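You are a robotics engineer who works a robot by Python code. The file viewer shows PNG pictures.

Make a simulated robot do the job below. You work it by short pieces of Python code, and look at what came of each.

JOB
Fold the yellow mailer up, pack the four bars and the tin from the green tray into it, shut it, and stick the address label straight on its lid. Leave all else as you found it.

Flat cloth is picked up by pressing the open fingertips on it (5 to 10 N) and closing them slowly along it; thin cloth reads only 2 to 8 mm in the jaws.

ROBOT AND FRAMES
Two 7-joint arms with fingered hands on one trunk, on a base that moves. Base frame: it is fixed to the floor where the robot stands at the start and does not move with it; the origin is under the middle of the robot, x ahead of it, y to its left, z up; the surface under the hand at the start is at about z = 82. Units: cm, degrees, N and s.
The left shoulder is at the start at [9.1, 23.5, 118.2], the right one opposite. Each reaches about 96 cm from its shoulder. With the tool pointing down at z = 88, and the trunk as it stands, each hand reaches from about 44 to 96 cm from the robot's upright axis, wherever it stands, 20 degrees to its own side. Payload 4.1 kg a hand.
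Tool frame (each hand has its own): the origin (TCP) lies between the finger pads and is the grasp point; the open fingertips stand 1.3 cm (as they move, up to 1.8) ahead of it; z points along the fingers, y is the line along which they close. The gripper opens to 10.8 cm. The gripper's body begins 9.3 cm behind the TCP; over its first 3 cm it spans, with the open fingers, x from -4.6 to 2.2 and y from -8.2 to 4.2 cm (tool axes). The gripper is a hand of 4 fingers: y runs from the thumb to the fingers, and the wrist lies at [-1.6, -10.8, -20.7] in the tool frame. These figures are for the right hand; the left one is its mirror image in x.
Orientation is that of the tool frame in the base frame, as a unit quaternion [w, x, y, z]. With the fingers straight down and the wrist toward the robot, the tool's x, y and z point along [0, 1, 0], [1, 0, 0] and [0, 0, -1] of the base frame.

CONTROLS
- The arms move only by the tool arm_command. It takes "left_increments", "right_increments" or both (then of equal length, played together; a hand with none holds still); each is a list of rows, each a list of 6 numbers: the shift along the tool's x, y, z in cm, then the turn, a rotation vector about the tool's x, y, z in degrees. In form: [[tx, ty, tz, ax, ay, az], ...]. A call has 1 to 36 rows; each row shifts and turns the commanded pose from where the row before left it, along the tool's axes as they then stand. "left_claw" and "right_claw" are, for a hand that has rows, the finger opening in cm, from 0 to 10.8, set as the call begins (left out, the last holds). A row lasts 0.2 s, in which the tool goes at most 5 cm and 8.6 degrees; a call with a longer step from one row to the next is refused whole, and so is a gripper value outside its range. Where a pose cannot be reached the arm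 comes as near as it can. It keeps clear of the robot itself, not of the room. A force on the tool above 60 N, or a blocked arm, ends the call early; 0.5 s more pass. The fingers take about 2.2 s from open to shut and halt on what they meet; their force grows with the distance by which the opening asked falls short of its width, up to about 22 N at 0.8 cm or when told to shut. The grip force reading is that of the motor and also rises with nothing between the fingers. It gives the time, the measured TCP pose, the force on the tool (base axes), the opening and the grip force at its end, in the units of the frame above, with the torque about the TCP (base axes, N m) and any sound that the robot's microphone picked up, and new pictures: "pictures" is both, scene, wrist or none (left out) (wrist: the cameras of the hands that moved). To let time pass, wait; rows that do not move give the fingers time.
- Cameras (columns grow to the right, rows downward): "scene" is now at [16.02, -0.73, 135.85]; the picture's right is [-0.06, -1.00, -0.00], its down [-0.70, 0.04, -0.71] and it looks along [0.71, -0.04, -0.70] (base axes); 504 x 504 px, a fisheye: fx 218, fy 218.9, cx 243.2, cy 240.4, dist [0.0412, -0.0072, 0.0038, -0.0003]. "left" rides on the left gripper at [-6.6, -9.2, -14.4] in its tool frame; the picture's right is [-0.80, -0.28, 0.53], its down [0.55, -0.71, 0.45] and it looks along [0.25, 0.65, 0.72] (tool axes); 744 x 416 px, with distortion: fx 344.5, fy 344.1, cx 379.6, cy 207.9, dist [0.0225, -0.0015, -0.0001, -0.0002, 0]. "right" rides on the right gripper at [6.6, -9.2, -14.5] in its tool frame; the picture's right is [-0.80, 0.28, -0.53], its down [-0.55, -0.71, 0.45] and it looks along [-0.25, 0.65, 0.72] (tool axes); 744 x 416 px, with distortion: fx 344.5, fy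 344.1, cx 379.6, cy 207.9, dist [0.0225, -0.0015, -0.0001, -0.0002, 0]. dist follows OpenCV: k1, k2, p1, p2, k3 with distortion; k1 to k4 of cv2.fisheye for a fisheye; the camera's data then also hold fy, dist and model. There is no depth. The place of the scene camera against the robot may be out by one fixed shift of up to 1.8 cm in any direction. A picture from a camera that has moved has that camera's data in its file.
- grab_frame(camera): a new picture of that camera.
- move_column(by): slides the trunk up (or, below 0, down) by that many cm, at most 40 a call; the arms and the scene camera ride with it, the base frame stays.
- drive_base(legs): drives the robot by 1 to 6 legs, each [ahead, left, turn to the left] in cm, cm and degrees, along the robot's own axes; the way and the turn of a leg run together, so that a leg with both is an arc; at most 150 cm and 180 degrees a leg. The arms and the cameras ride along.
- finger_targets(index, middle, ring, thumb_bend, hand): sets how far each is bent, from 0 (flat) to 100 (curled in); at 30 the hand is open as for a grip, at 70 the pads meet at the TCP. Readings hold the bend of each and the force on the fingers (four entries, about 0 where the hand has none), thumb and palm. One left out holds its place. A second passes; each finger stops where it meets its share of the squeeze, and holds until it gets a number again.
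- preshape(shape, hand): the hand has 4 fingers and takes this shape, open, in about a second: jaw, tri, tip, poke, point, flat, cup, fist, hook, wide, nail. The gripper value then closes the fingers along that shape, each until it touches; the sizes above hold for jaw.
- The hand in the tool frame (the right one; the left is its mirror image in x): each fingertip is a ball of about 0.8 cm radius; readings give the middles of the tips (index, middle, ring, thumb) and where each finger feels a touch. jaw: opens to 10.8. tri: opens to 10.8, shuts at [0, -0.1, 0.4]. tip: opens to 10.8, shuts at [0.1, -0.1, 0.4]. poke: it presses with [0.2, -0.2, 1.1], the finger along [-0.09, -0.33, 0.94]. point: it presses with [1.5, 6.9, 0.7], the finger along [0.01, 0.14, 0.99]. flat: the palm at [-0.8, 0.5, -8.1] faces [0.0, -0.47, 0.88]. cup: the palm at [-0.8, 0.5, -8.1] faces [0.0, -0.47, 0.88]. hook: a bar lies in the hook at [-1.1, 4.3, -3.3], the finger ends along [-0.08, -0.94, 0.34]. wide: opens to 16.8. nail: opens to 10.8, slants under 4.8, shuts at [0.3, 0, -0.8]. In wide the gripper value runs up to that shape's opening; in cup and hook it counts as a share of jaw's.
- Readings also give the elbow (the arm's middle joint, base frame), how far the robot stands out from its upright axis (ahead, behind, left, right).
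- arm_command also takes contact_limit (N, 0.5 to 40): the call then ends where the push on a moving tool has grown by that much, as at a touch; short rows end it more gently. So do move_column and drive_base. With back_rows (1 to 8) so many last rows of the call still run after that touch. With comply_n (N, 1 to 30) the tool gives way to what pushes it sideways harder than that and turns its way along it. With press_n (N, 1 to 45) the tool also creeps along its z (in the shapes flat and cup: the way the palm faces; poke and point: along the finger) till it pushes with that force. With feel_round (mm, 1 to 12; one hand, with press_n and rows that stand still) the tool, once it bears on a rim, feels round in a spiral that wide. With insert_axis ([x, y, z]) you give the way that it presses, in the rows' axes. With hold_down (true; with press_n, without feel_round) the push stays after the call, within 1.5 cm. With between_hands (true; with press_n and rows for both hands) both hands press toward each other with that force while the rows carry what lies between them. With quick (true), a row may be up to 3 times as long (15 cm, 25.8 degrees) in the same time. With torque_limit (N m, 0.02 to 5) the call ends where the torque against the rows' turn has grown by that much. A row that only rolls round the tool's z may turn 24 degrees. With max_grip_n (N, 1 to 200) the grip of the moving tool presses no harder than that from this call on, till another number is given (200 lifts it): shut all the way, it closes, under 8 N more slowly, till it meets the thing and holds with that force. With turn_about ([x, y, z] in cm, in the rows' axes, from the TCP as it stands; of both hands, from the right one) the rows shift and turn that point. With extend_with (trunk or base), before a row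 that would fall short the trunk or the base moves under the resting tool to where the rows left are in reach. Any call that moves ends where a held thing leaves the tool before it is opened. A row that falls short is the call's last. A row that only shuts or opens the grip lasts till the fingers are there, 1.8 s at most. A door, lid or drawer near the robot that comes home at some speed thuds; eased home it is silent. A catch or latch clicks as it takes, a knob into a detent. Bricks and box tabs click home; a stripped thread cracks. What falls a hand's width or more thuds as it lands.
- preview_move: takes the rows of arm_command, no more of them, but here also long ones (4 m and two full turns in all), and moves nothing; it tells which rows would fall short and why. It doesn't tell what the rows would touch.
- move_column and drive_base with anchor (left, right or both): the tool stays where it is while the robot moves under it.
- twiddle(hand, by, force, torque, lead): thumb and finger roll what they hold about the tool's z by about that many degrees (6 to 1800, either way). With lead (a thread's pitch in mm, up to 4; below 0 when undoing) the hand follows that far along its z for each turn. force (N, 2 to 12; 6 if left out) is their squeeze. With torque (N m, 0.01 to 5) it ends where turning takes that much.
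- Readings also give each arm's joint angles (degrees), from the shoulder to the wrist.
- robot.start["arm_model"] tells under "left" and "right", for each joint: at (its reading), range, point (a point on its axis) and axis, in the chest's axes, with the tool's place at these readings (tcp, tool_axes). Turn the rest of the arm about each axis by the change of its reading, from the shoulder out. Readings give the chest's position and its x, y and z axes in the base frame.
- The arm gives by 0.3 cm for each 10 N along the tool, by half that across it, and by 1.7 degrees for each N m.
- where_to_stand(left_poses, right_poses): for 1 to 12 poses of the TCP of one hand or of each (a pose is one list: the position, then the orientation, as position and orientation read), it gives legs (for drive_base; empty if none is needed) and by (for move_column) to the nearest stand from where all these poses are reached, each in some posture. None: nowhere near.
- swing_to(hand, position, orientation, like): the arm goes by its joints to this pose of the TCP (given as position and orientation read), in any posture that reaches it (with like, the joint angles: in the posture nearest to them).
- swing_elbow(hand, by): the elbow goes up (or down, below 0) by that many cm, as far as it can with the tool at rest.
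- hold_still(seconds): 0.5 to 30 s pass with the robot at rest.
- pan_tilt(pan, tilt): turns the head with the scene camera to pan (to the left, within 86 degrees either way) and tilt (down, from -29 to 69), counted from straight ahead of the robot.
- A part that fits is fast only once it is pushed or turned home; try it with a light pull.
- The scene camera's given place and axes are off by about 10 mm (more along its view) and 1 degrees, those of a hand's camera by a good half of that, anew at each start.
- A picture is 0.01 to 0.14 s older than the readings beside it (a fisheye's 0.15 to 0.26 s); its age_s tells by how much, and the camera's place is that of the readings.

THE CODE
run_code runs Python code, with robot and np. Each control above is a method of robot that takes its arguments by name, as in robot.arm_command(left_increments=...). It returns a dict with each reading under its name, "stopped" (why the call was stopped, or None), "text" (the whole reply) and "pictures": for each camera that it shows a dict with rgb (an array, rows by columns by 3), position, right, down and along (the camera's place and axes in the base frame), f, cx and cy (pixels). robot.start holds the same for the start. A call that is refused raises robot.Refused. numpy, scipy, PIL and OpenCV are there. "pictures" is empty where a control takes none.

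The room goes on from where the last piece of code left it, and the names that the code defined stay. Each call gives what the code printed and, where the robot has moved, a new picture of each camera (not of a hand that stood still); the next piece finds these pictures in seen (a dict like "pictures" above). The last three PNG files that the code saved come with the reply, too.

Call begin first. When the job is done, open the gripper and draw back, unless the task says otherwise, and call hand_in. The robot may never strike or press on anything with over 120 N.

Request:
begin()

```text
The code runs in /workdir/runs/start0.
time_s: 0.0
left_position: [59.27, 17.17, 108.03]
left_orientation: [-0.001, 0.707, 0.707, 0.0]
left_wrist_force: [-0.4, 0.0, -0.3]
left_moment: [-0.02, -0.01, 0.01]
left_opening: 10.74
left_gripper_force: 0.0
left_shape: jaw
left_bend: [30.0, 30.0, 30.0, 30.0]
left_finger forces: [0.0, 0.0, 0.1, 0.0, 0.0, 0.0]
left_fingertips: [[-0.86, 6.07, 0.33], [1.04, 6.05, 0.4], [2.72, 6.31, 0.01], [0.68, -6.11, 0.24]]
left_joint angles: [71.3, 61.9, -51.3, 132.3, 61.6, -95.4, 80.1]
left_elbow: [37.04, 49.63, 118.66]
right_position: [52.67, -32.41, 106.01]
right_orientation: [0.0, 0.707, 0.707, 0.0]
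right_wrist_force: [0.5, 0.1, -0.7]
right_moment: [0.0, 0.02, 0.02]
right_opening: 10.8
right_gripper_force: 0.1
right_shape: jaw
right_bend: [30.0, 30.0, 30.0, 30.0]
right_finger forces: [0.0, 0.0, 0.1, 0.0, 0.1, 0.0]
right_fingertips: [[0.89, 6.07, 0.42], [-0.97, 6.2, 0.38], [-2.82, 6.3, -0.08], [-0.69, -6.07, 0.16]]
right_joint angles: [42.2, 80.2, -15.6, 119.9, -107.4, 86.7, -135.9]
right_elbow: [22.69, -59.32, 116.56]
trunk travel left (down, up): [-67.5, 26.5]
robot x, y, heading: [-0.22, -0.05, -0.1]
stands out: [67.4, 28.9, 57.0, 67.3]
chest position: [0.46, -0.09, 116.8]
chest axes: [[1.0, 0.0, -0.0037], [0.0, 1.0, 0.0007], [0.0037, -0.0007, 1.0]]
head pan, tilt: [-3.5, 44.4]
at 0 s; pictures: scene, right, left
```

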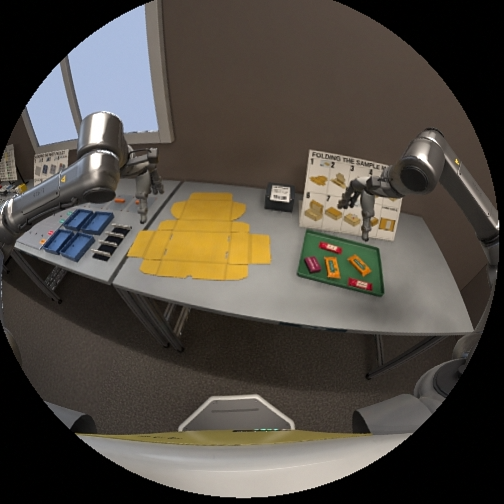

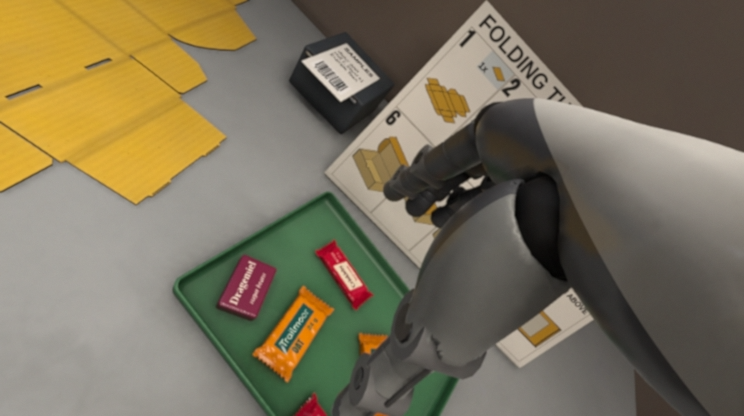

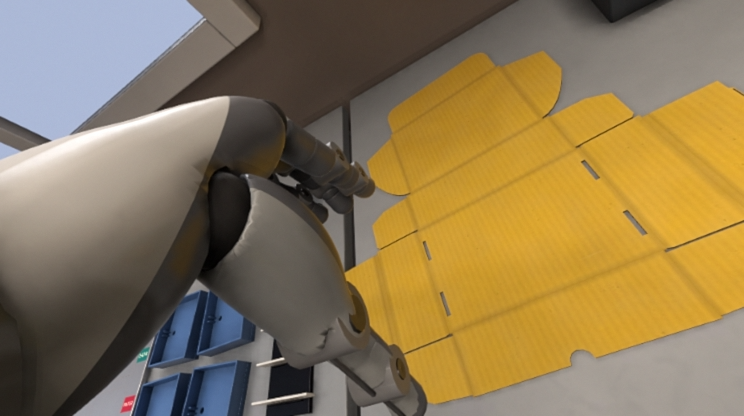

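```python
import numpy as np, cv2, json
from PIL import Image
print(robot.start.keys())
for k,v in robot.start['pictures'].items():
    print(k,{a:(b if a!='rgb' else b.shape) for a,b in v.items()})
print(json.dumps(robot.start['arm_model'],default=str)[:3000])
im=robot.start['pictures']['scene']['rgb']
Image.fromarray(im[130:320,110:430]).resize((1600,950),Image.LANCZOS).save('a.png')
```

```text
dict_keys(['stopped', 'text', 'time_s', 'left_position', 'left_orientation', 'left_wrist_force', 'left_moment', 'left_opening', 'left_gripper_force', 'left_shape', 'left_bend', 'left_finger forces', 'left_fingertips', 'left_joint angles', 'left_elbow', 'right_position', 'right_orientation', 'right_wrist_force', 'right_moment', 'right_opening', 'right_gripper_force', 'right_shape', 'right_bend', 'right_finger forces', 'right_fingertips', 'right_joint angles', 'right_elbow', 'trunk travel left (down, up)', 'robot x, y, heading', 'stands out', 'chest position', 'chest axes', 'head pan, tilt', 'pictures', 'arm_model'])
scene {'position': array([ 16.02,  -0.73, 135.85]), 'right': array([-6.040e-02, -9.982e-01, -4.000e-04]), 'down': array([-0.7012,  0.0427, -0.7117]), 'along': array([ 0.7104, -0.0427, -0.7025]), 'f': 218.0, 'cx': 243.2, 'cy': 240.4, 'fy': 218.9, 'dist': array([ 0.0412, -0.0072,  0.0038, -0.0003]), 'model': 'fisheye', 'age_s': 0.169, 'rgb': (504, 504, 3)}
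right {'position': array([ 43.6 , -25.79, 120.57]), 'right': array([ 0.2841, -0.7976,  0.5321]), 'down': array([-0.7064, -0.5495, -0.4462]), 'along': array([ 0.6483, -0.249 , -0.7195]), 'f': 344.5, 'cx': 379.6, 'cy': 207.9, 'fy': 344.1, 'dist': array([ 0.0225, -0.0015, -0.0001, -0.0002,  0.    ]), 'model': 'radial', 'age_s': 0.035, 'rgb': (416, 744, 3)}
left {'position': array([ 50.07,  10.57, 122.39]), 'right': array([-0.2835, -0.7975, -0.5326]), 'down': array([-0.7058,  0.5494, -0.4471]), 'along': array([ 0.6491,  0.2491, -0.7186]), 'f': 344.5, 'cx': 379.6, 'cy': 207.9, 'fy': 344.1, 'dist': array([ 0.0225, -0.0015, -0.0001, -0.0002,  0.    ]), 'model': 'radial', 'age_s': 0.043, 'rgb': (416, 744, 3)}
{"left": {"at": [71.32, 61.89, -51.33, 132.29, 61.56, -95.43, 80.06], "range": [[-66.0, 170.0], [-23.0, 147.0], [-147.0, 147.0], [2.0, 144.0], [-164.0, 164.0], [-115.0, 115.0], [-172.0, 172.0]], "point": [[6.57, 16.64, 0.04], [8.63, 23.57, 1.46], [16.36, 32.06, 1.37], [36.67, 49.81, 1.91], [40.61, 39.79, 4.3], [47.49, 18.91, 12.23], [50.83, 18.91, 7.86]], "axis": [[0.0011, -0.9555, -0.2949], [0.317, -0.2794, 0.9063], [-0.6733, -0.7393, 0.0076], [0.1698, -0.1647, -0.9716], [-0.0792, 0.9805, -0.18], [-0.7829, -0.1729, -0.5976], [-0.6068, 0.0004, 0.7948]], "slides": [false, false, false, false, false, false, false], "tcp": [58.44, 17.28, -8.39], "tool_axes": [[-0.0001, 1.0, -0.0005], [1.0, 0.0001, 0.0063], [0.0063, -0.0005, -1.0]]}, "right": {"at": [42.23, 80.22, -15.61, 119.92, -107.38, 86.68, -135.85], "range": [[-66.0, 170.0], [-23.0, 147.0], [-147.0, 147.0], [2.0, 144.0], [-164.0, 164.0], [-115.0, 115.0], [-172.0, 172.0]], "point": [[6.57, -16.49, 0.07], [8.03, -23.68, 0.61], [11.53, -34.6, -0.02], [22.46, -59.28, -0.21], [31.05, -54.12, 4.4], [41.01, -33.83, 10.35], [44.35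, -33.83, 5.98]], "axis": [[-0.0011, -0.9551, 0.2961], [-0.7381, -0.199, -0.6447], [0.305, -0.9507, -0.0557], [-0.381, -0.1754, 0.9078], [0.6044, 0.6958, 0.3881], [-0.554, 0.7171, -0.4229], [0.6066, -0.0003, -0.795]], "slides": [false, false, false, false, false, false, false], "tcp": [51.96, -32.22, -10.28], "tool_axes": [[-0.0003, 1.0, -0.0006], [1.0, 0.0003, 0.006], [0.006, -0.0006, -1.0]]}}
at 0 s; pictures: a.png
```

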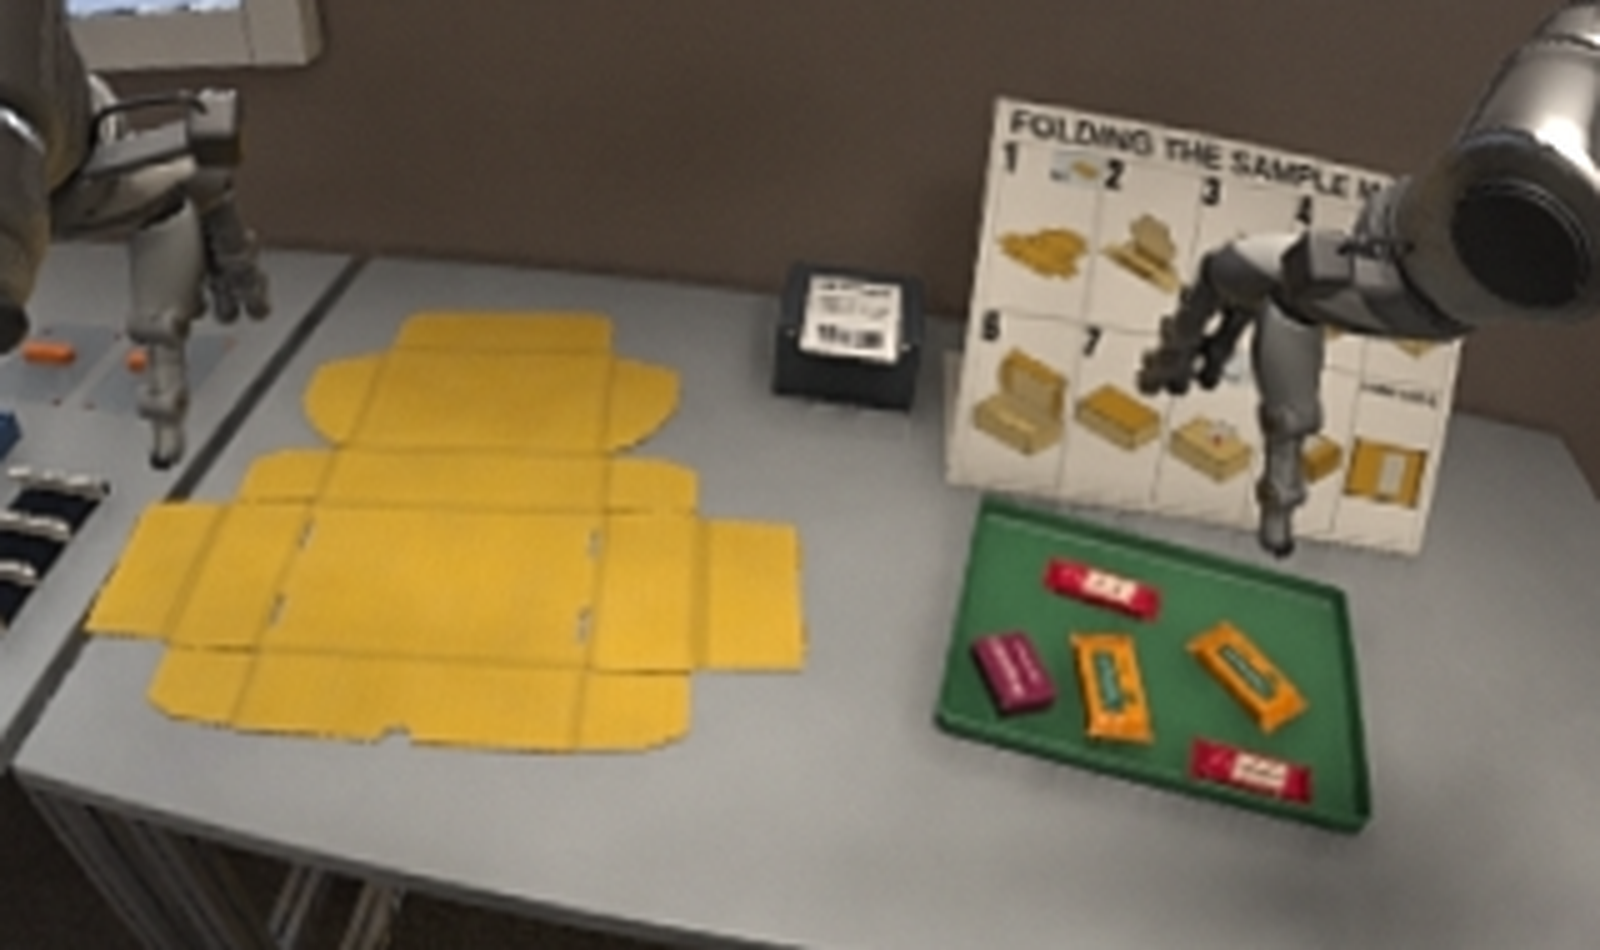

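```python
from scipy.spatial.transform import Rotation as Rot, Slerp
def q2R(q): return Rot.from_quat([q[1],q[2],q[3],q[0]]).as_matrix()
def R2q(R):
    q=Rot.from_matrix(R).as_quat(); return [float(q[3]),float(q[0]),float(q[1]),float(q[2])]
def unit(v): v=np.array(v,float); return v/np.linalg.norm(v)
def Kmat(c): return np.array([[c['f'],0,c['cx']],[0,c.get('fy',c['f']),c['cy']],[0,0,1.]])
def camR(c): return np.array([c['right'],c['down'],c['along']]).T
def ray(c,uv):
    uv=np.array(uv,float).reshape(-1,1,2)
    if c['model']=='fisheye': n=cv2.fisheye.undistortPoints(uv,Kmat(c),np.array(c['dist'],float))
    else: n=cv2.undistortPoints(uv,Kmat(c),np.array(c['dist'],float))
    n=n.reshape(-1,2); d=np.c_[n,np.ones(len(n))]@camR(c).T
    return d/np.linalg.norm(d,axis=1)[:,None]
def onz(c,uv,z):
    d=ray(c,uv); p=np.array(c['position']); return p+d*((z-p[2])/d[:,2])[:,None]
def proj(c,P):
    P=np.array(P,float).reshape(-1,3); X=(P-np.array(c['position']))@camR(c)
    if c['model']=='fisheye':
        r=np.hypot(X[:,0],X[:,1]); th=np.arctan2(r,X[:,2]); k=c['dist']
        td=th*(1+k[0]*th**2+k[1]*th**4+k[2]*th**6+k[3]*th**8); s=td/np.maximum(r,1e-9)
        return np.c_[c['f']*s*X[:,0]+c['cx'],c['fy']*s*X[:,1]+c['cy']]
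    uv,_=cv2.projectPoints(X.reshape(-1,1,3),np.zeros(3),np.zeros(3),Kmat(c),np.array(c['dist'],float))
    uv=uv.reshape(-1,2); uv[X[:,2]<0.5]=-1e4
    return uv
def tri(obs):
    A=np.zeros((3,3));b=np.zeros(3)
    for c,uv in obs:
        d=ray(c,uv)[0];M=np.eye(3)-np.outer(d,d);A+=M;b+=M@np.array(c['position'])
    X=np.linalg.solve(A,b); return X,[np.round(proj(c,X)[0]-uv,1) for c,uv in obs]
def ortho(c,x0,x1,y0,y1,z,s=20,grid=5,name=None):
    # up = +x, left=+y
    xs=np.arange(x1,x0,-1/s); ys=np.arange(y1,y0,-1/s)
    Y,X=np.meshgrid(ys,xs); P=np.c_[X.ravel(),Y.ravel(),np.full(X.size,z)]
    uv=proj(c,P).astype(np.float32)
    o=cv2.remap(c['rgb'],uv[:,0].reshape(X.shape),uv[:,1].reshape(X.shape),cv2.INTER_CUBIC)
    if grid:
        o2=o.copy()
        for x in np.arange(np.ceil(x0/grid)*grid,x1,grid):
            r=int(round((x1-x)*s)); cv2.line(o2,(0,r),(o.shape[1],r),(0,255,255),1); cv2.putText(o,'%g'%x,(2,r-2),0,0.45,(0,255,255),1);cv2.putText(o2,'%g'%x,(2,r-2),0,0.45,(0,255,255),1)
        for y in np.arange(np.ceil(y0/grid)*grid,y1,grid):
            r=int(round((y1-y)*s)); cv2.line(o2,(r,0),(r,o.shape[0]),(0,255,255),1); cv2.putText(o,'%g'%y,(r+2,12),0,0.45,(0,255,255),1);cv2.putText(o2,'%g'%y,(r+2,12),0,0.45,(0,255,255),1)
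        o=cv2.addWeighted(o,0.6,o2,0.4,0)
    if name: Image.fromarray(o).save(name)
    return o
def crop(c,x0,y0,x1,y1,s=3,name='c.png'):
    im=c['rgb'] if isinstance(c,dict) else c
    Image.fromarray(im[y0:y1,x0:x1]).resize((int((x1-x0)*s),int((y1-y0)*s)),Image.LANCZOS).save(name)
S0=robot.start['pictures']
np.set_printoptions(precision=2,suppress=True,linewidth=160)
ortho(S0['scene'],35,105,-65,50,82,s=12,name='a.png')
ortho(S0['left'],40,100,-15,45,82,s=16,name='b.png')
ortho(S0['right'],40,100,-50,15,82,s=16,name='c.png');
```

```text
at 0 s; pictures: a.png, b.png, c.png
```

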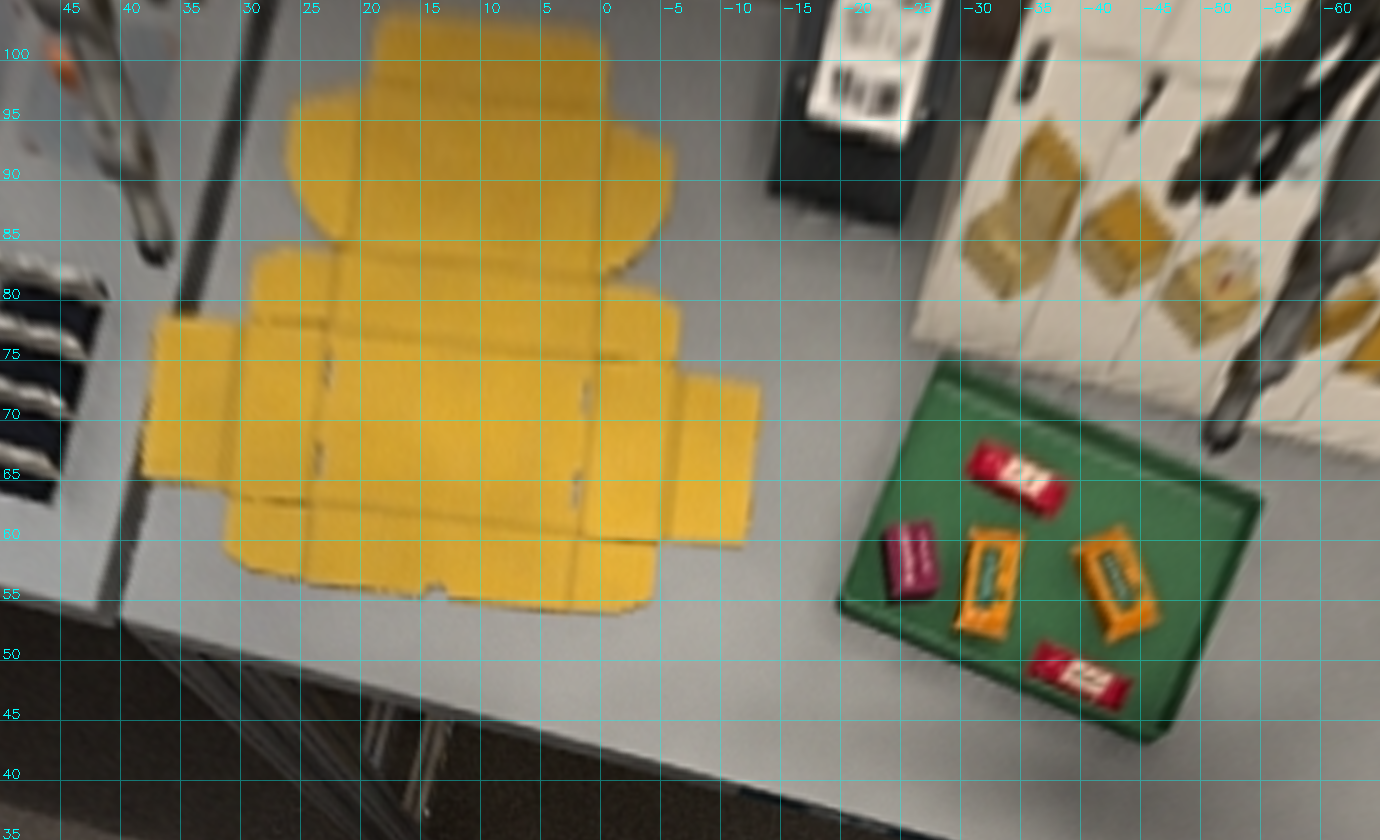

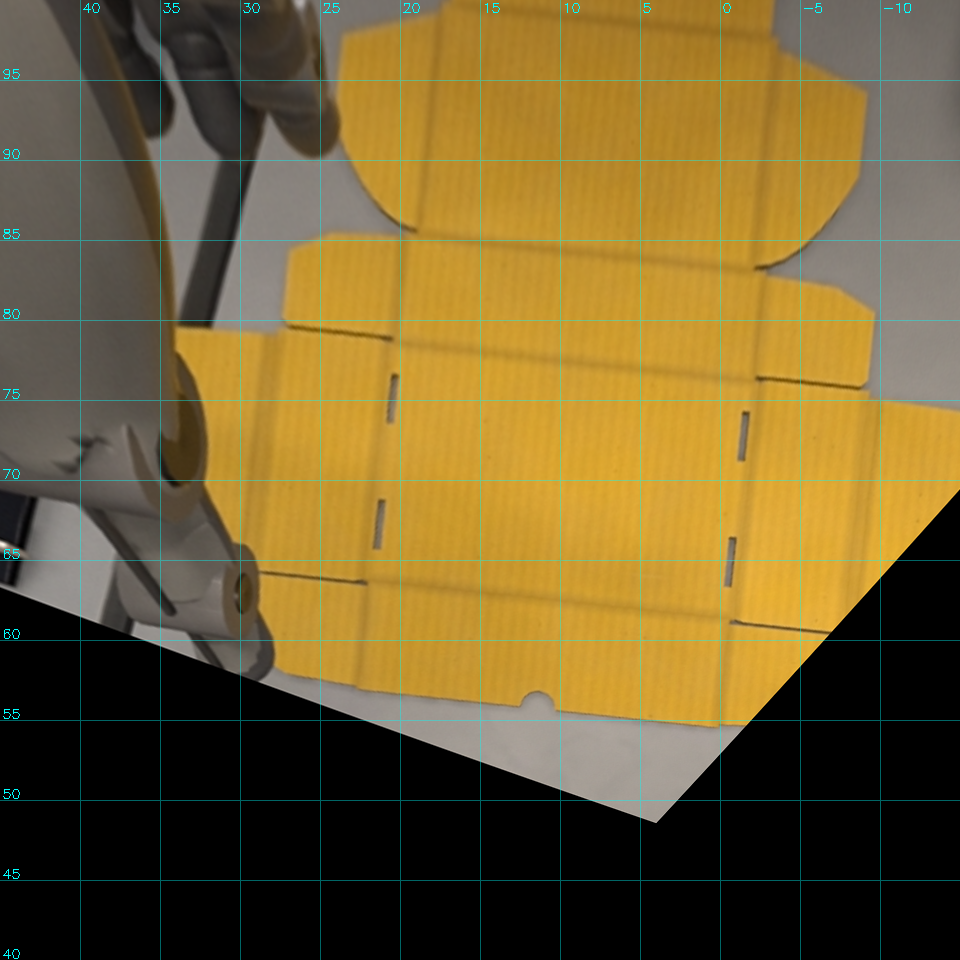

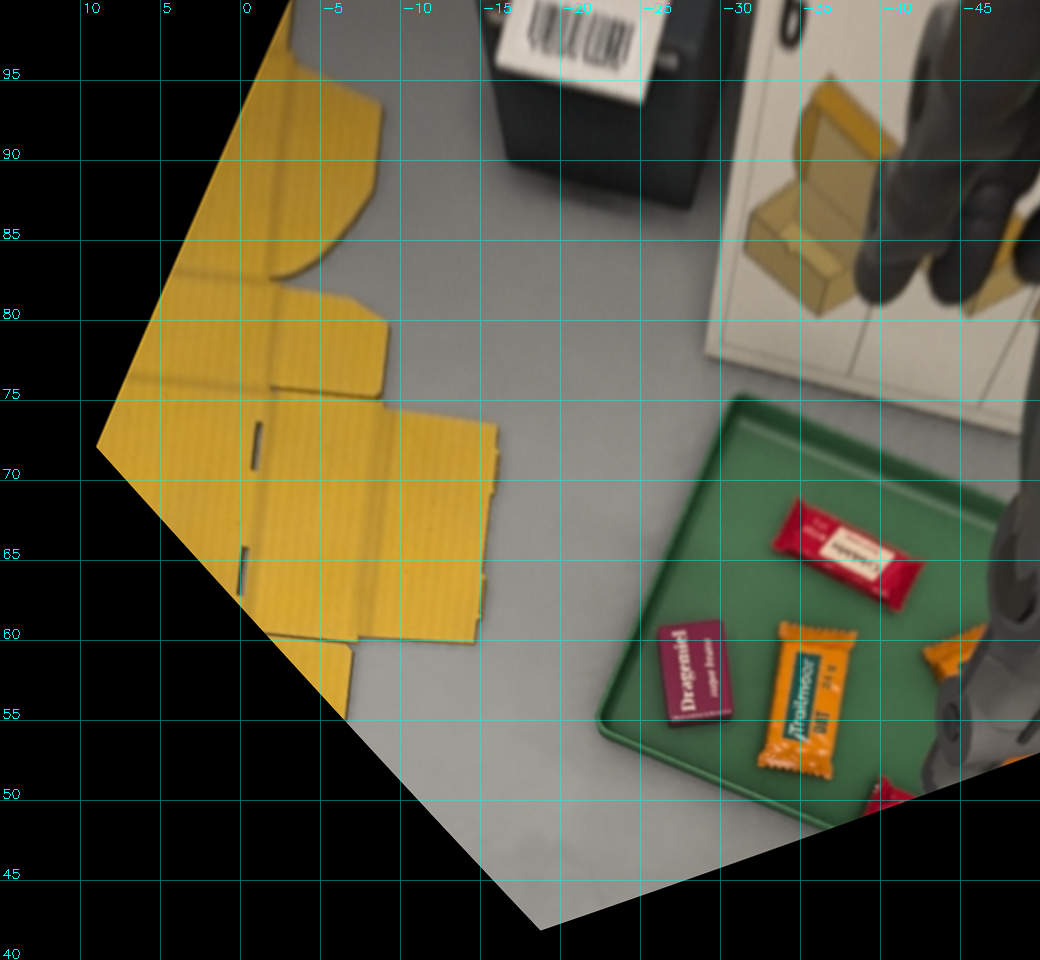

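```python
ST=dict(robot.start)
LOG=[]
def upd(r):
    global ST
    for k,v in r.items():
        if k!='pictures': ST[k]=v
    return r
def pose(h): return np.array(ST[h+'_position'],float), q2R(ST[h+'_orientation'])
def brief(r,hs=('left','right')):
    s='t=%.1f stop=%s'%(r.get('time_s',-1),r.get('stopped'))
    for h in hs:
        if h+'_position' in r:
            s+='\n %s p=%s F=%s open=%s gf=%s ff=%s'%(h[0],r[h+'_position'],r[h+'_wrist_force'],r[h+'_opening'],r[h+'_gripper_force'],r[h+'_finger forces'])
    for line in r['text'].split('\n'):
        k=line.split(':')[0]
        if not (k.startswith('left_') or k.startswith('right_') or k in('time_s','trunk travel left (down, up)','robot x, y, heading','stands out','chest position','chest axes','head pan, tilt')) and line.strip(): s+='\n  >'+line[:300]
    print(s)
def interp(p0,R0,p1,R1,n):
    rv=Rot.from_matrix(R0.T@R1).as_rotvec()
    return [(p0+(p1-p0)*i/n, R0@Rot.from_rotvec(rv*i/n).as_matrix()) for i in range(1,n+1)]
def nsteps(p0,R0,p1,R1,step,ang):
    return max(1,int(np.ceil(max(np.linalg.norm(p1-p0)/step,np.degrees(Rot.from_matrix(R0.T@R1).magnitude())/ang)-1e-6)))
def torows(p,R,poses):
    rows=[]
    for p1,R1 in poses:
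        rows.append([float(x) for x in list(R.T@(p1-p))+list(np.degrees(Rot.from_matrix(R.T@R1).as_rotvec()))]); p,R=p1,R1
    return rows
def path(h,wps,step=2.5,ang=7):
    p,R=pose(h); out=[]
    for w in wps:
        p1=np.array(w[0],float); R1=R if w[1] is None else w[1]
        out+=interp(p,R,p1,R1,nsteps(p,R,p1,R1,step,ang)); p,R=p1,R1
    return out
def go(h,p1,R1=None,step=2.5,ang=7,claw=None,v=True,**kw):
    return gos(h,[(p1,R1)],step,ang,claw,v,**kw)
def gos(h,wps,step=2.5,ang=7,claw=None,v=True,**kw):
    ps=path(h,wps,step,ang); rows=torows(*pose(h),ps)
    for i in range(0,len(rows),36):
        a={h+'_increments':rows[i:i+36]}
        if claw is not None: a[h+'_claw']=claw
        r=upd(robot.arm_command(**a,**kw))
        if r['stopped']: break
    if v:
        brief(r,(h,)); p,R=pose(h); print('  err',p-ps[-1][0],'%.1f deg'%np.degrees(Rot.from_matrix(R.T@ps[-1][1]).magnitude()))
    return r
def prev(h,wps):
    p,R=pose(h); ps=[(np.array(w[0],float),w[1] if w[1] is not None else R) for w in wps]
    r=robot.preview_move(**{h+'_increments':torows(p,R,ps)}); print(r['text'][:700]); return r
def Rz(a): return Rot.from_euler('z',a,degrees=True).as_matrix()
def Rx(a): return Rot.from_euler('x',a,degrees=True).as_matrix()
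def Ry(a): return Rot.from_euler('y',a,degrees=True).as_matrix()
RD=np.array([[0,1,0],[1,0,0],[0,0,-1.]]).T
def snap(cam):
    r=robot.grab_frame(camera=cam); upd(r); return r['pictures'][cam]
# camera in tool
CAMT={}
for h in('left','right'):
    p,R=pose(h); c=S0[h]; CAMT[h]=(R.T@(c['position']-p),R.T@camR(c))
print(CAMT)
R1=Rz(-35)@Ry(-25)@RD
prev('right',[([58,-40,108],R1)])
```

```text
{'left': (array([ -6.58,  -9.22, -14.36]), array([[-0.8 ,  0.55,  0.25],
       [-0.28, -0.71,  0.65],
       [ 0.53,  0.45,  0.72]])), 'right': (array([  6.62,  -9.07, -14.56]), array([[-0.8 , -0.55, -0.25],
       [ 0.28, -0.71,  0.65],
       [-0.53,  0.45,  0.72]]))}
every row is in reach
right fingertips at the last pose, as now bent (base frame): [[63.1, -42.4, 110.4], [62.1, -44.0, 110.4], [60.9, -45.4, 110.8], [53.1, -37.3, 105.4]]
at 0 s; pictures: scene
```

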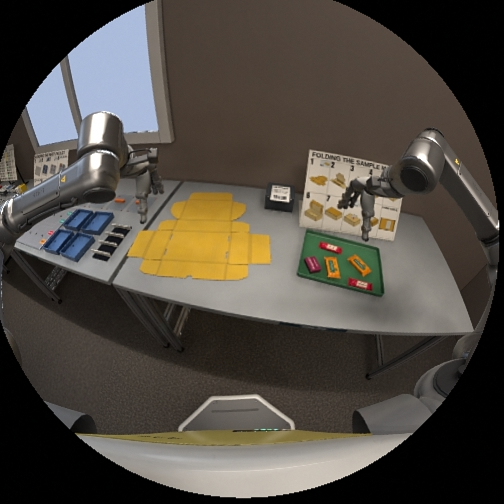

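```python
R1=Rz(-42)@Ry(-20)@RD
r=go('right',[60,-55,103],R1,pictures='wrist')
c=r['pictures']['right']; crop(c,0,0,744,416,2.2,'a.png')
```

```text
t=3.2 stop=None
 r p=[59.93, -54.84, 102.89] F=[-0.5, 0.5, -0.1] open=10.8 gf=0.1 ff=[0.1, 0.1, 0.1, 0.0, 0.0, 0.0]
  >right joints allow a turn about the tool's z of: [300.0, -40.0]
  err [-0.07  0.16 -0.11] 0.3 deg
at 3 s; pictures: scene, right, a.png
```

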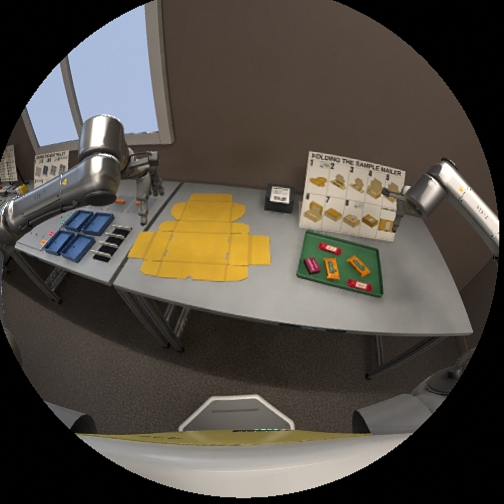

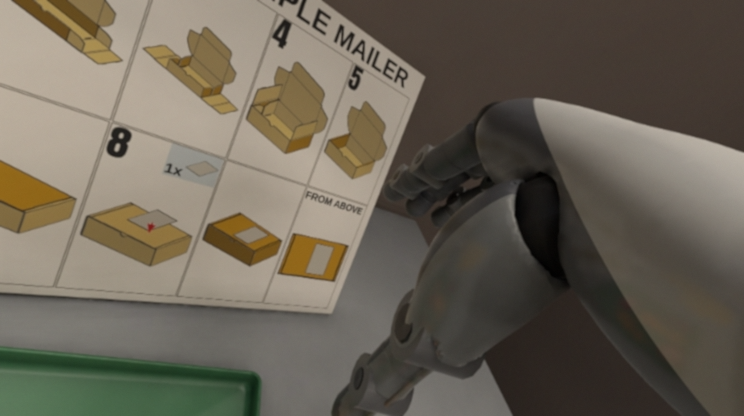

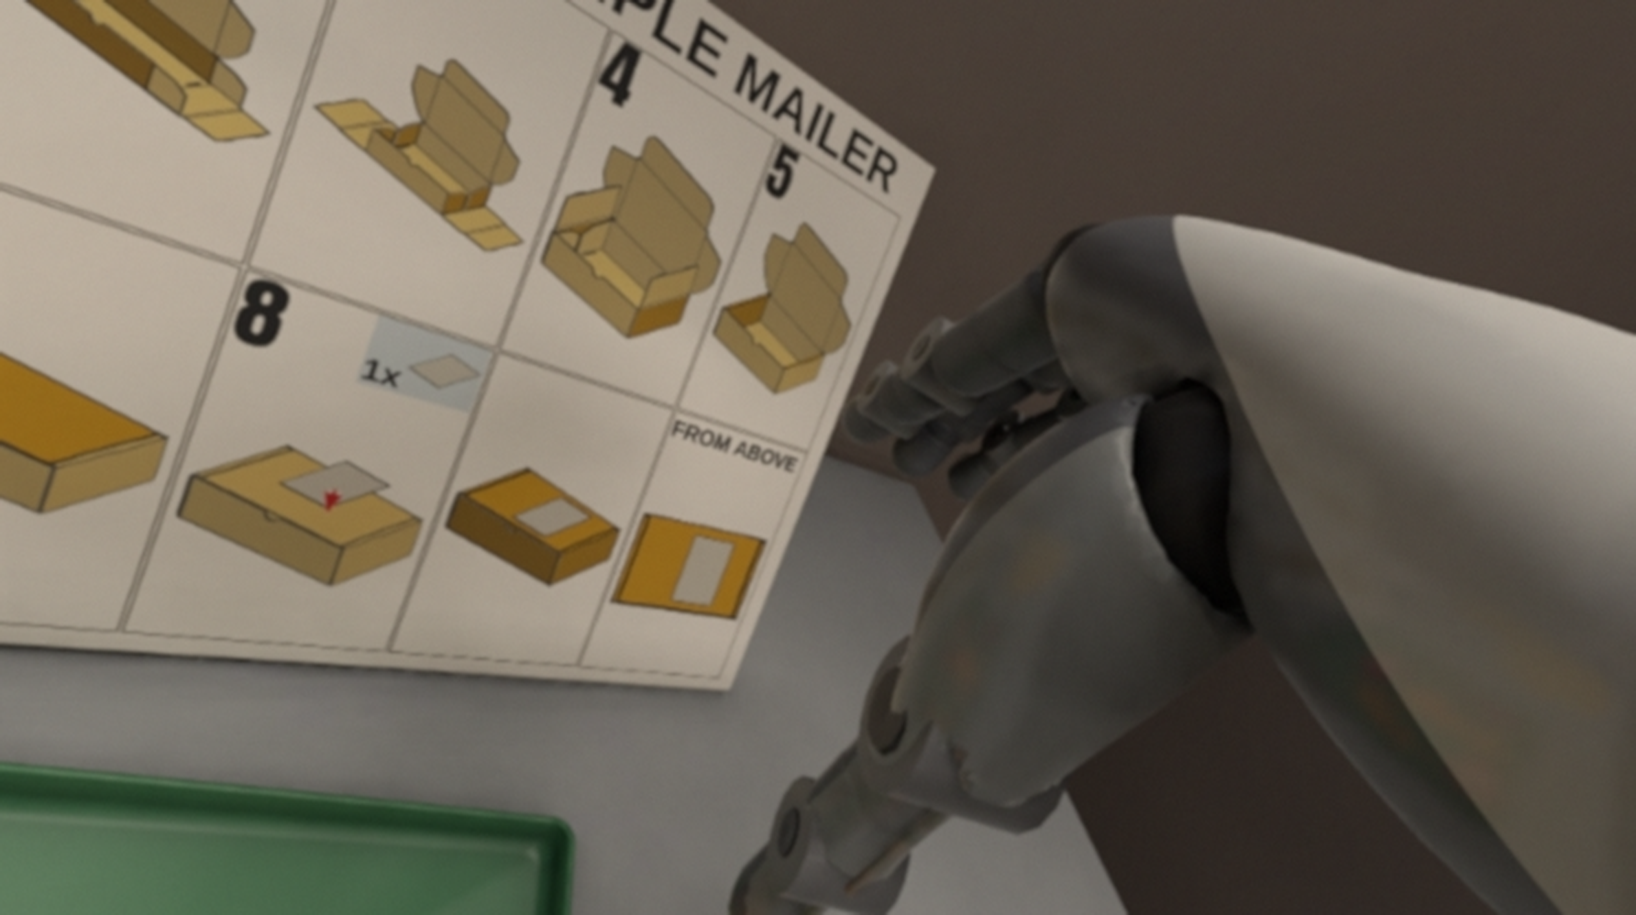

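```python
G1=c
R1=Rz(-35)@Ry(-25)@RD
r=go('right',[66,-42,104],R1,pictures='wrist')
c=r['pictures']['right'];G2=c; crop(c,0,0,500,416,3,'a.png')
```

```text
t=5.6 stop=None
 r p=[66.02, -41.91, 104.22] F=[0.2, -0.1, 0.9] open=10.8 gf=0.1 ff=[0.0, 0.0, 0.0, 0.0, 0.0, 0.0]
  >right joints allow a turn about the tool's z of: [30.0, -50.0]
  err [0.02 0.09 0.22] 0.4 deg
at 6 s; pictures: scene, right, a.png
```

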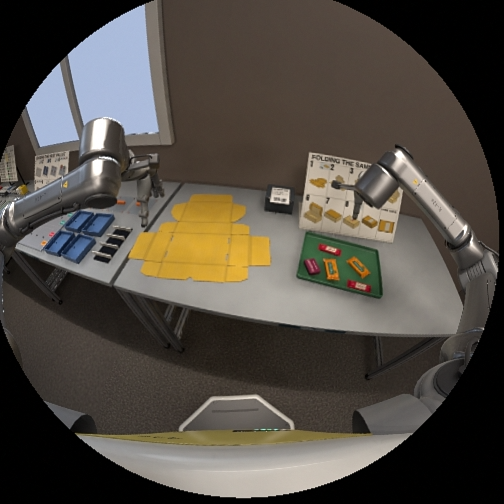

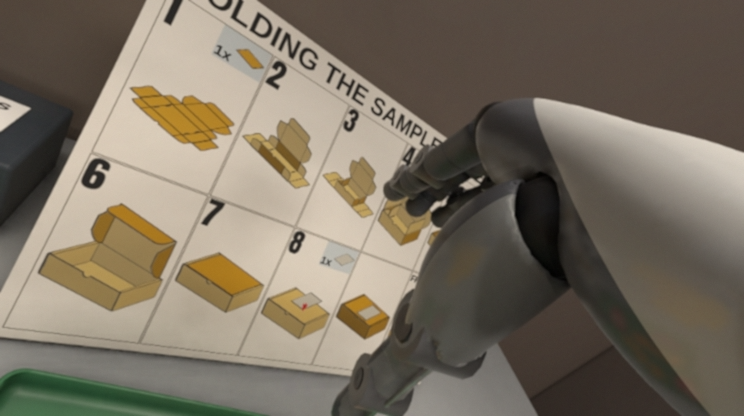

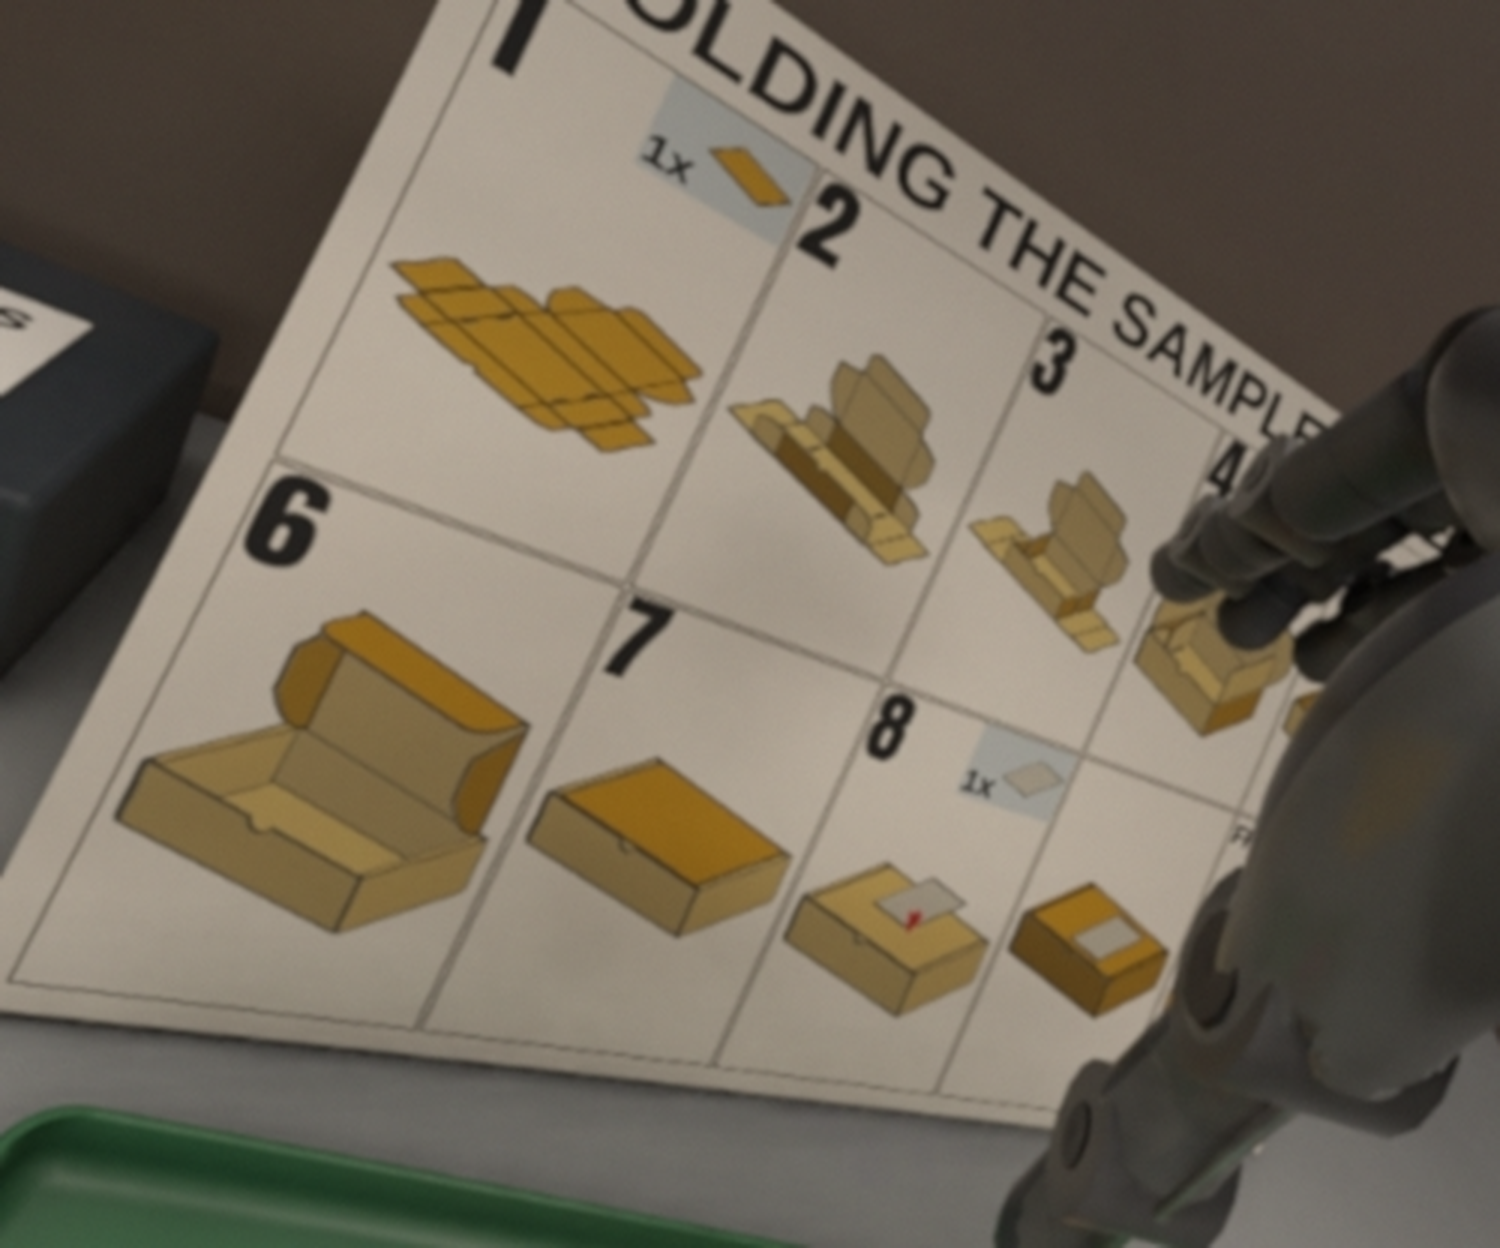

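```python
PICS=[]
def keep(r,h):
    c=dict(r['pictures'][h]); c['tool']=pose(h); c['hand']=h; PICS.append(c); return c
r=go('right',[66,-28,106],Rz(-10)@Ry(-10)@RD,pictures='wrist'); 
r=go('right',[77,-23,101],Rz(-15)@Ry(0)@RD,pictures='wrist'); c=keep(r,'right'); crop(c,0,0,500,416,3,'a.png')
```

```text
t=7.4 stop=None
 r p=[66.08, -28.15, 106.03] F=[0.3, 0.6, -0.2] open=10.8 gf=0.0 ff=[0.0, 0.0, 0.1, 0.1, 0.0, 0.0]
  >right joints allow a turn about the tool's z of: [310.0, -30.0]
  err [ 0.08 -0.15  0.03] 0.2 deg
t=9.1 stop=None
 r p=[76.96, -22.97, 101.03] F=[-0.2, -0.1, 1.2] open=10.8 gf=0.0 ff=[0.0, 0.0, 0.0, 0.0, 0.0, 0.0]
  >right joints allow a turn about the tool's z of: [100.0, -30.0]
  err [-0.04  0.03  0.03] 0.4 deg
at 9 s; pictures: scene, right, a.png
```

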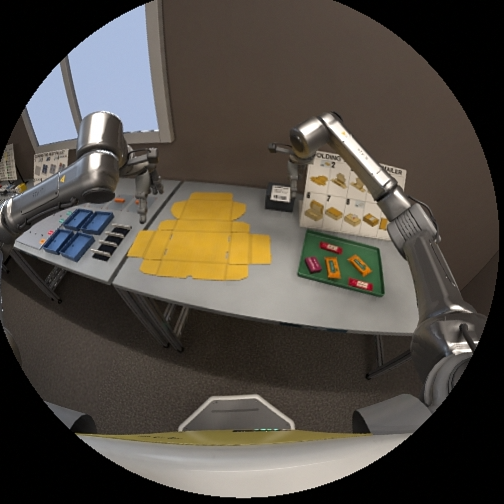

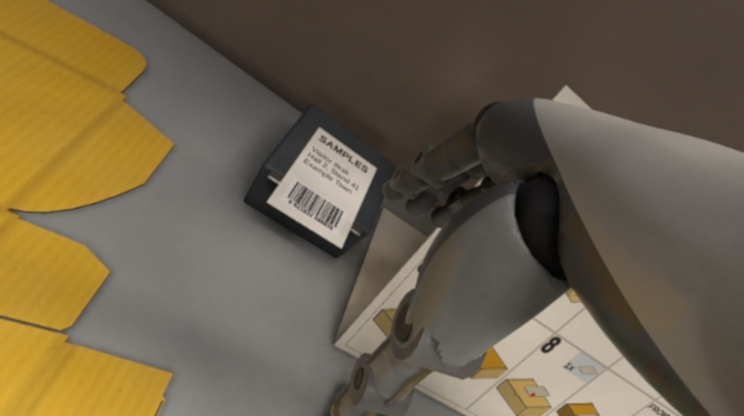

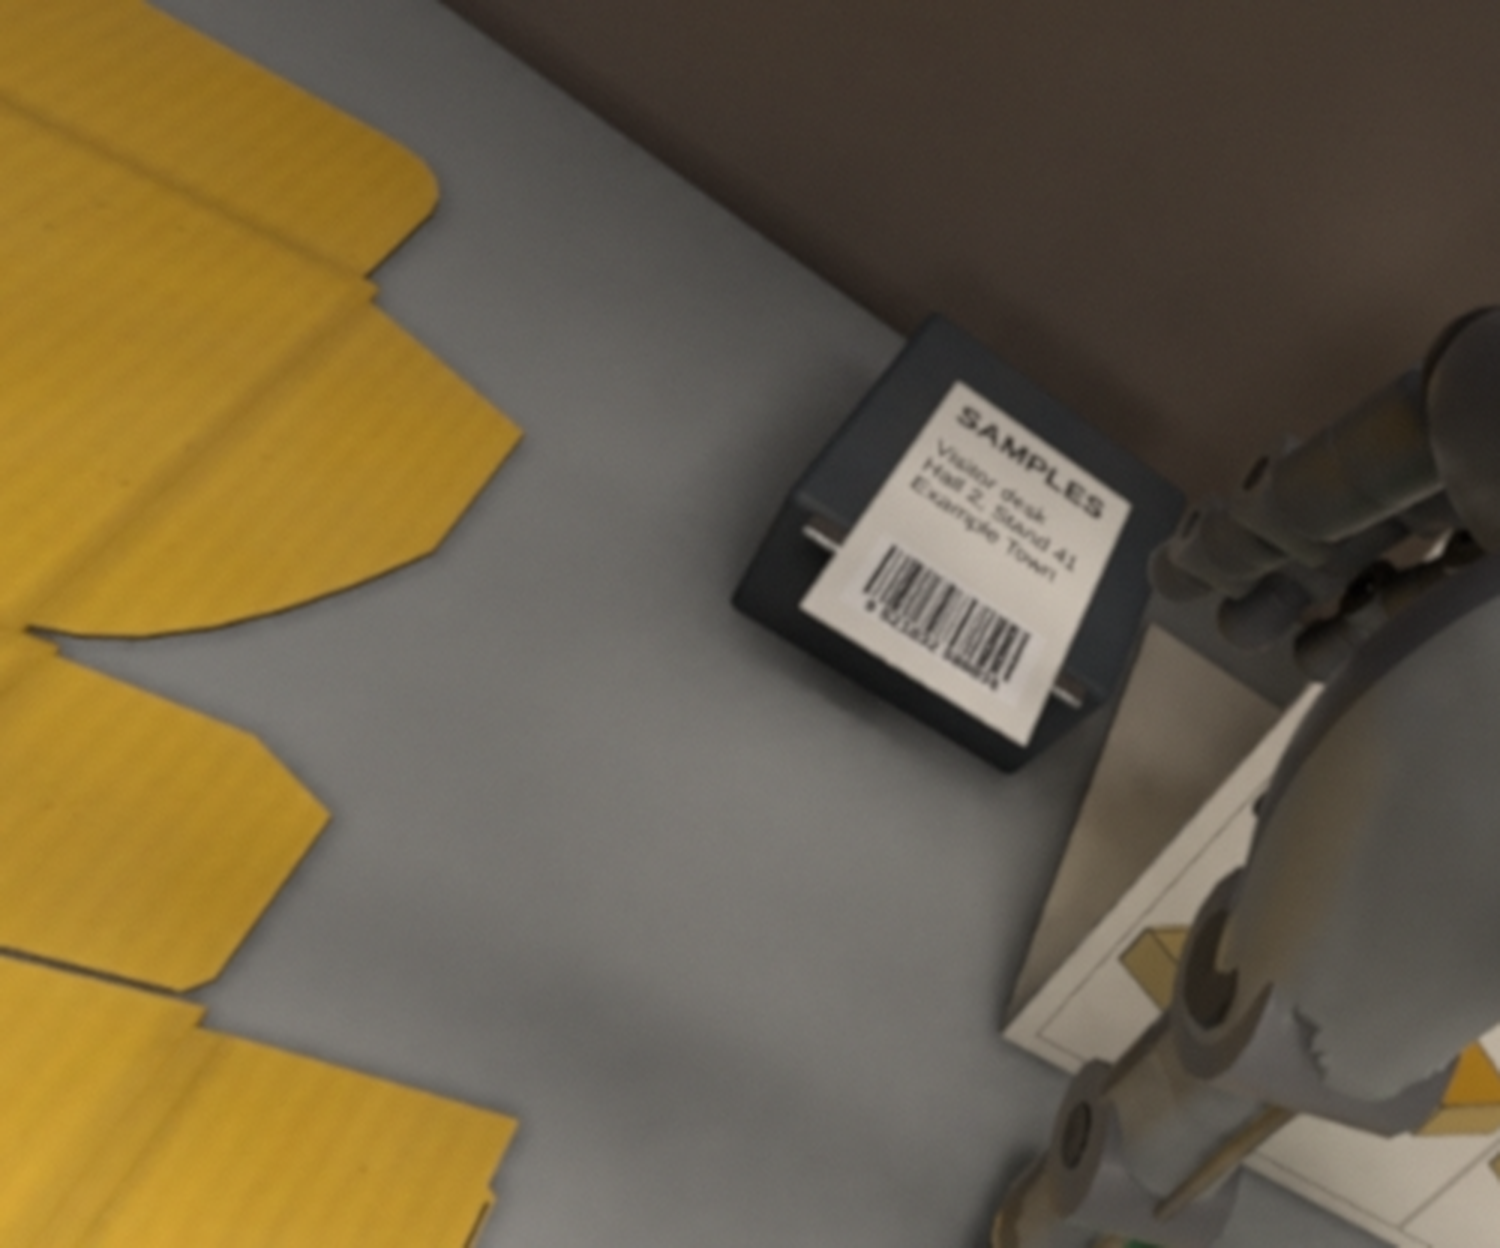

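```python
def mont(ims,name,cols=2,s=1):
    ims=[i['rgb'] if isinstance(i,dict) else i for i in ims]
    while len(ims)%cols: ims.append(np.zeros_like(ims[0]))
    o=np.vstack([np.hstack(ims[i:i+cols]) for i in range(0,len(ims),cols)])
    if s!=1: o=cv2.resize(o,None,fx=s,fy=s,interpolation=cv2.INTER_CUBIC)
    Image.fromarray(o).save(name)
r=go('left',[55,35,108],None,v=False)
cs=[]
for p,R in [([66,-12,104],Rz(20)@Ry(10)@RD),([56,-8,102],Rz(10)@Ry(10)@RD),([58,-2,112],Rz(0)@Ry(15)@RD),([60,-4,92],Rz(30)@Ry(0)@RD)]:
    r=go('right',p,R,pictures='wrist'); cs.append(keep(r,'right'))
mont(cs,'a.png')
```

```text
t=14.2 stop=None
 r p=[65.98, -12.39, 104.09] F=[0.5, 0.4, 0.0] open=10.8 gf=0.1 ff=[0.0, 0.0, 0.0, 0.0, 0.0, 0.0]
  >right joints allow a turn about the tool's z of: [140.0, -10.0]
  err [-0.02 -0.39  0.09] 0.1 deg
t=15.7 stop=None
 r p=[56.03, -8.03, 101.96] F=[-0.8, 0.5, -0.8] open=10.8 gf=0.0 ff=[0.0, 0.0, 0.0, 0.0, 0.0, 0.1]
  >right joints allow a turn about the tool's z of: [330.0, -40.0]
  err [ 0.03 -0.03 -0.04] 0.2 deg
t=17.3 stop=None
 r p=[58.11, -1.85, 112.15] F=[-0.5, -0.1, 0.4] open=10.8 gf=0.1 ff=[0.0, 0.1, 0.0, 0.0, 0.0, 0.0]
  >right joints allow a turn about the tool's z of: [110.0, -50.0]
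  err [0.11 0.15 0.15] 0.5 deg
t=19.6 stop=None
 r p=[59.89, -4.12, 92.09] F=[0.0, -0.2, -0.5] open=10.8 gf=0.0 ff=[0.1, 0.0, 0.0, 0.0, 0.0, 0.0]
  >right joints allow a turn about the tool's z of: [320.0, -20.0]
  err [-0.11 -0.12  0.09] 0.5 deg
at 20 s; pictures: scene, right, left, a.png
```

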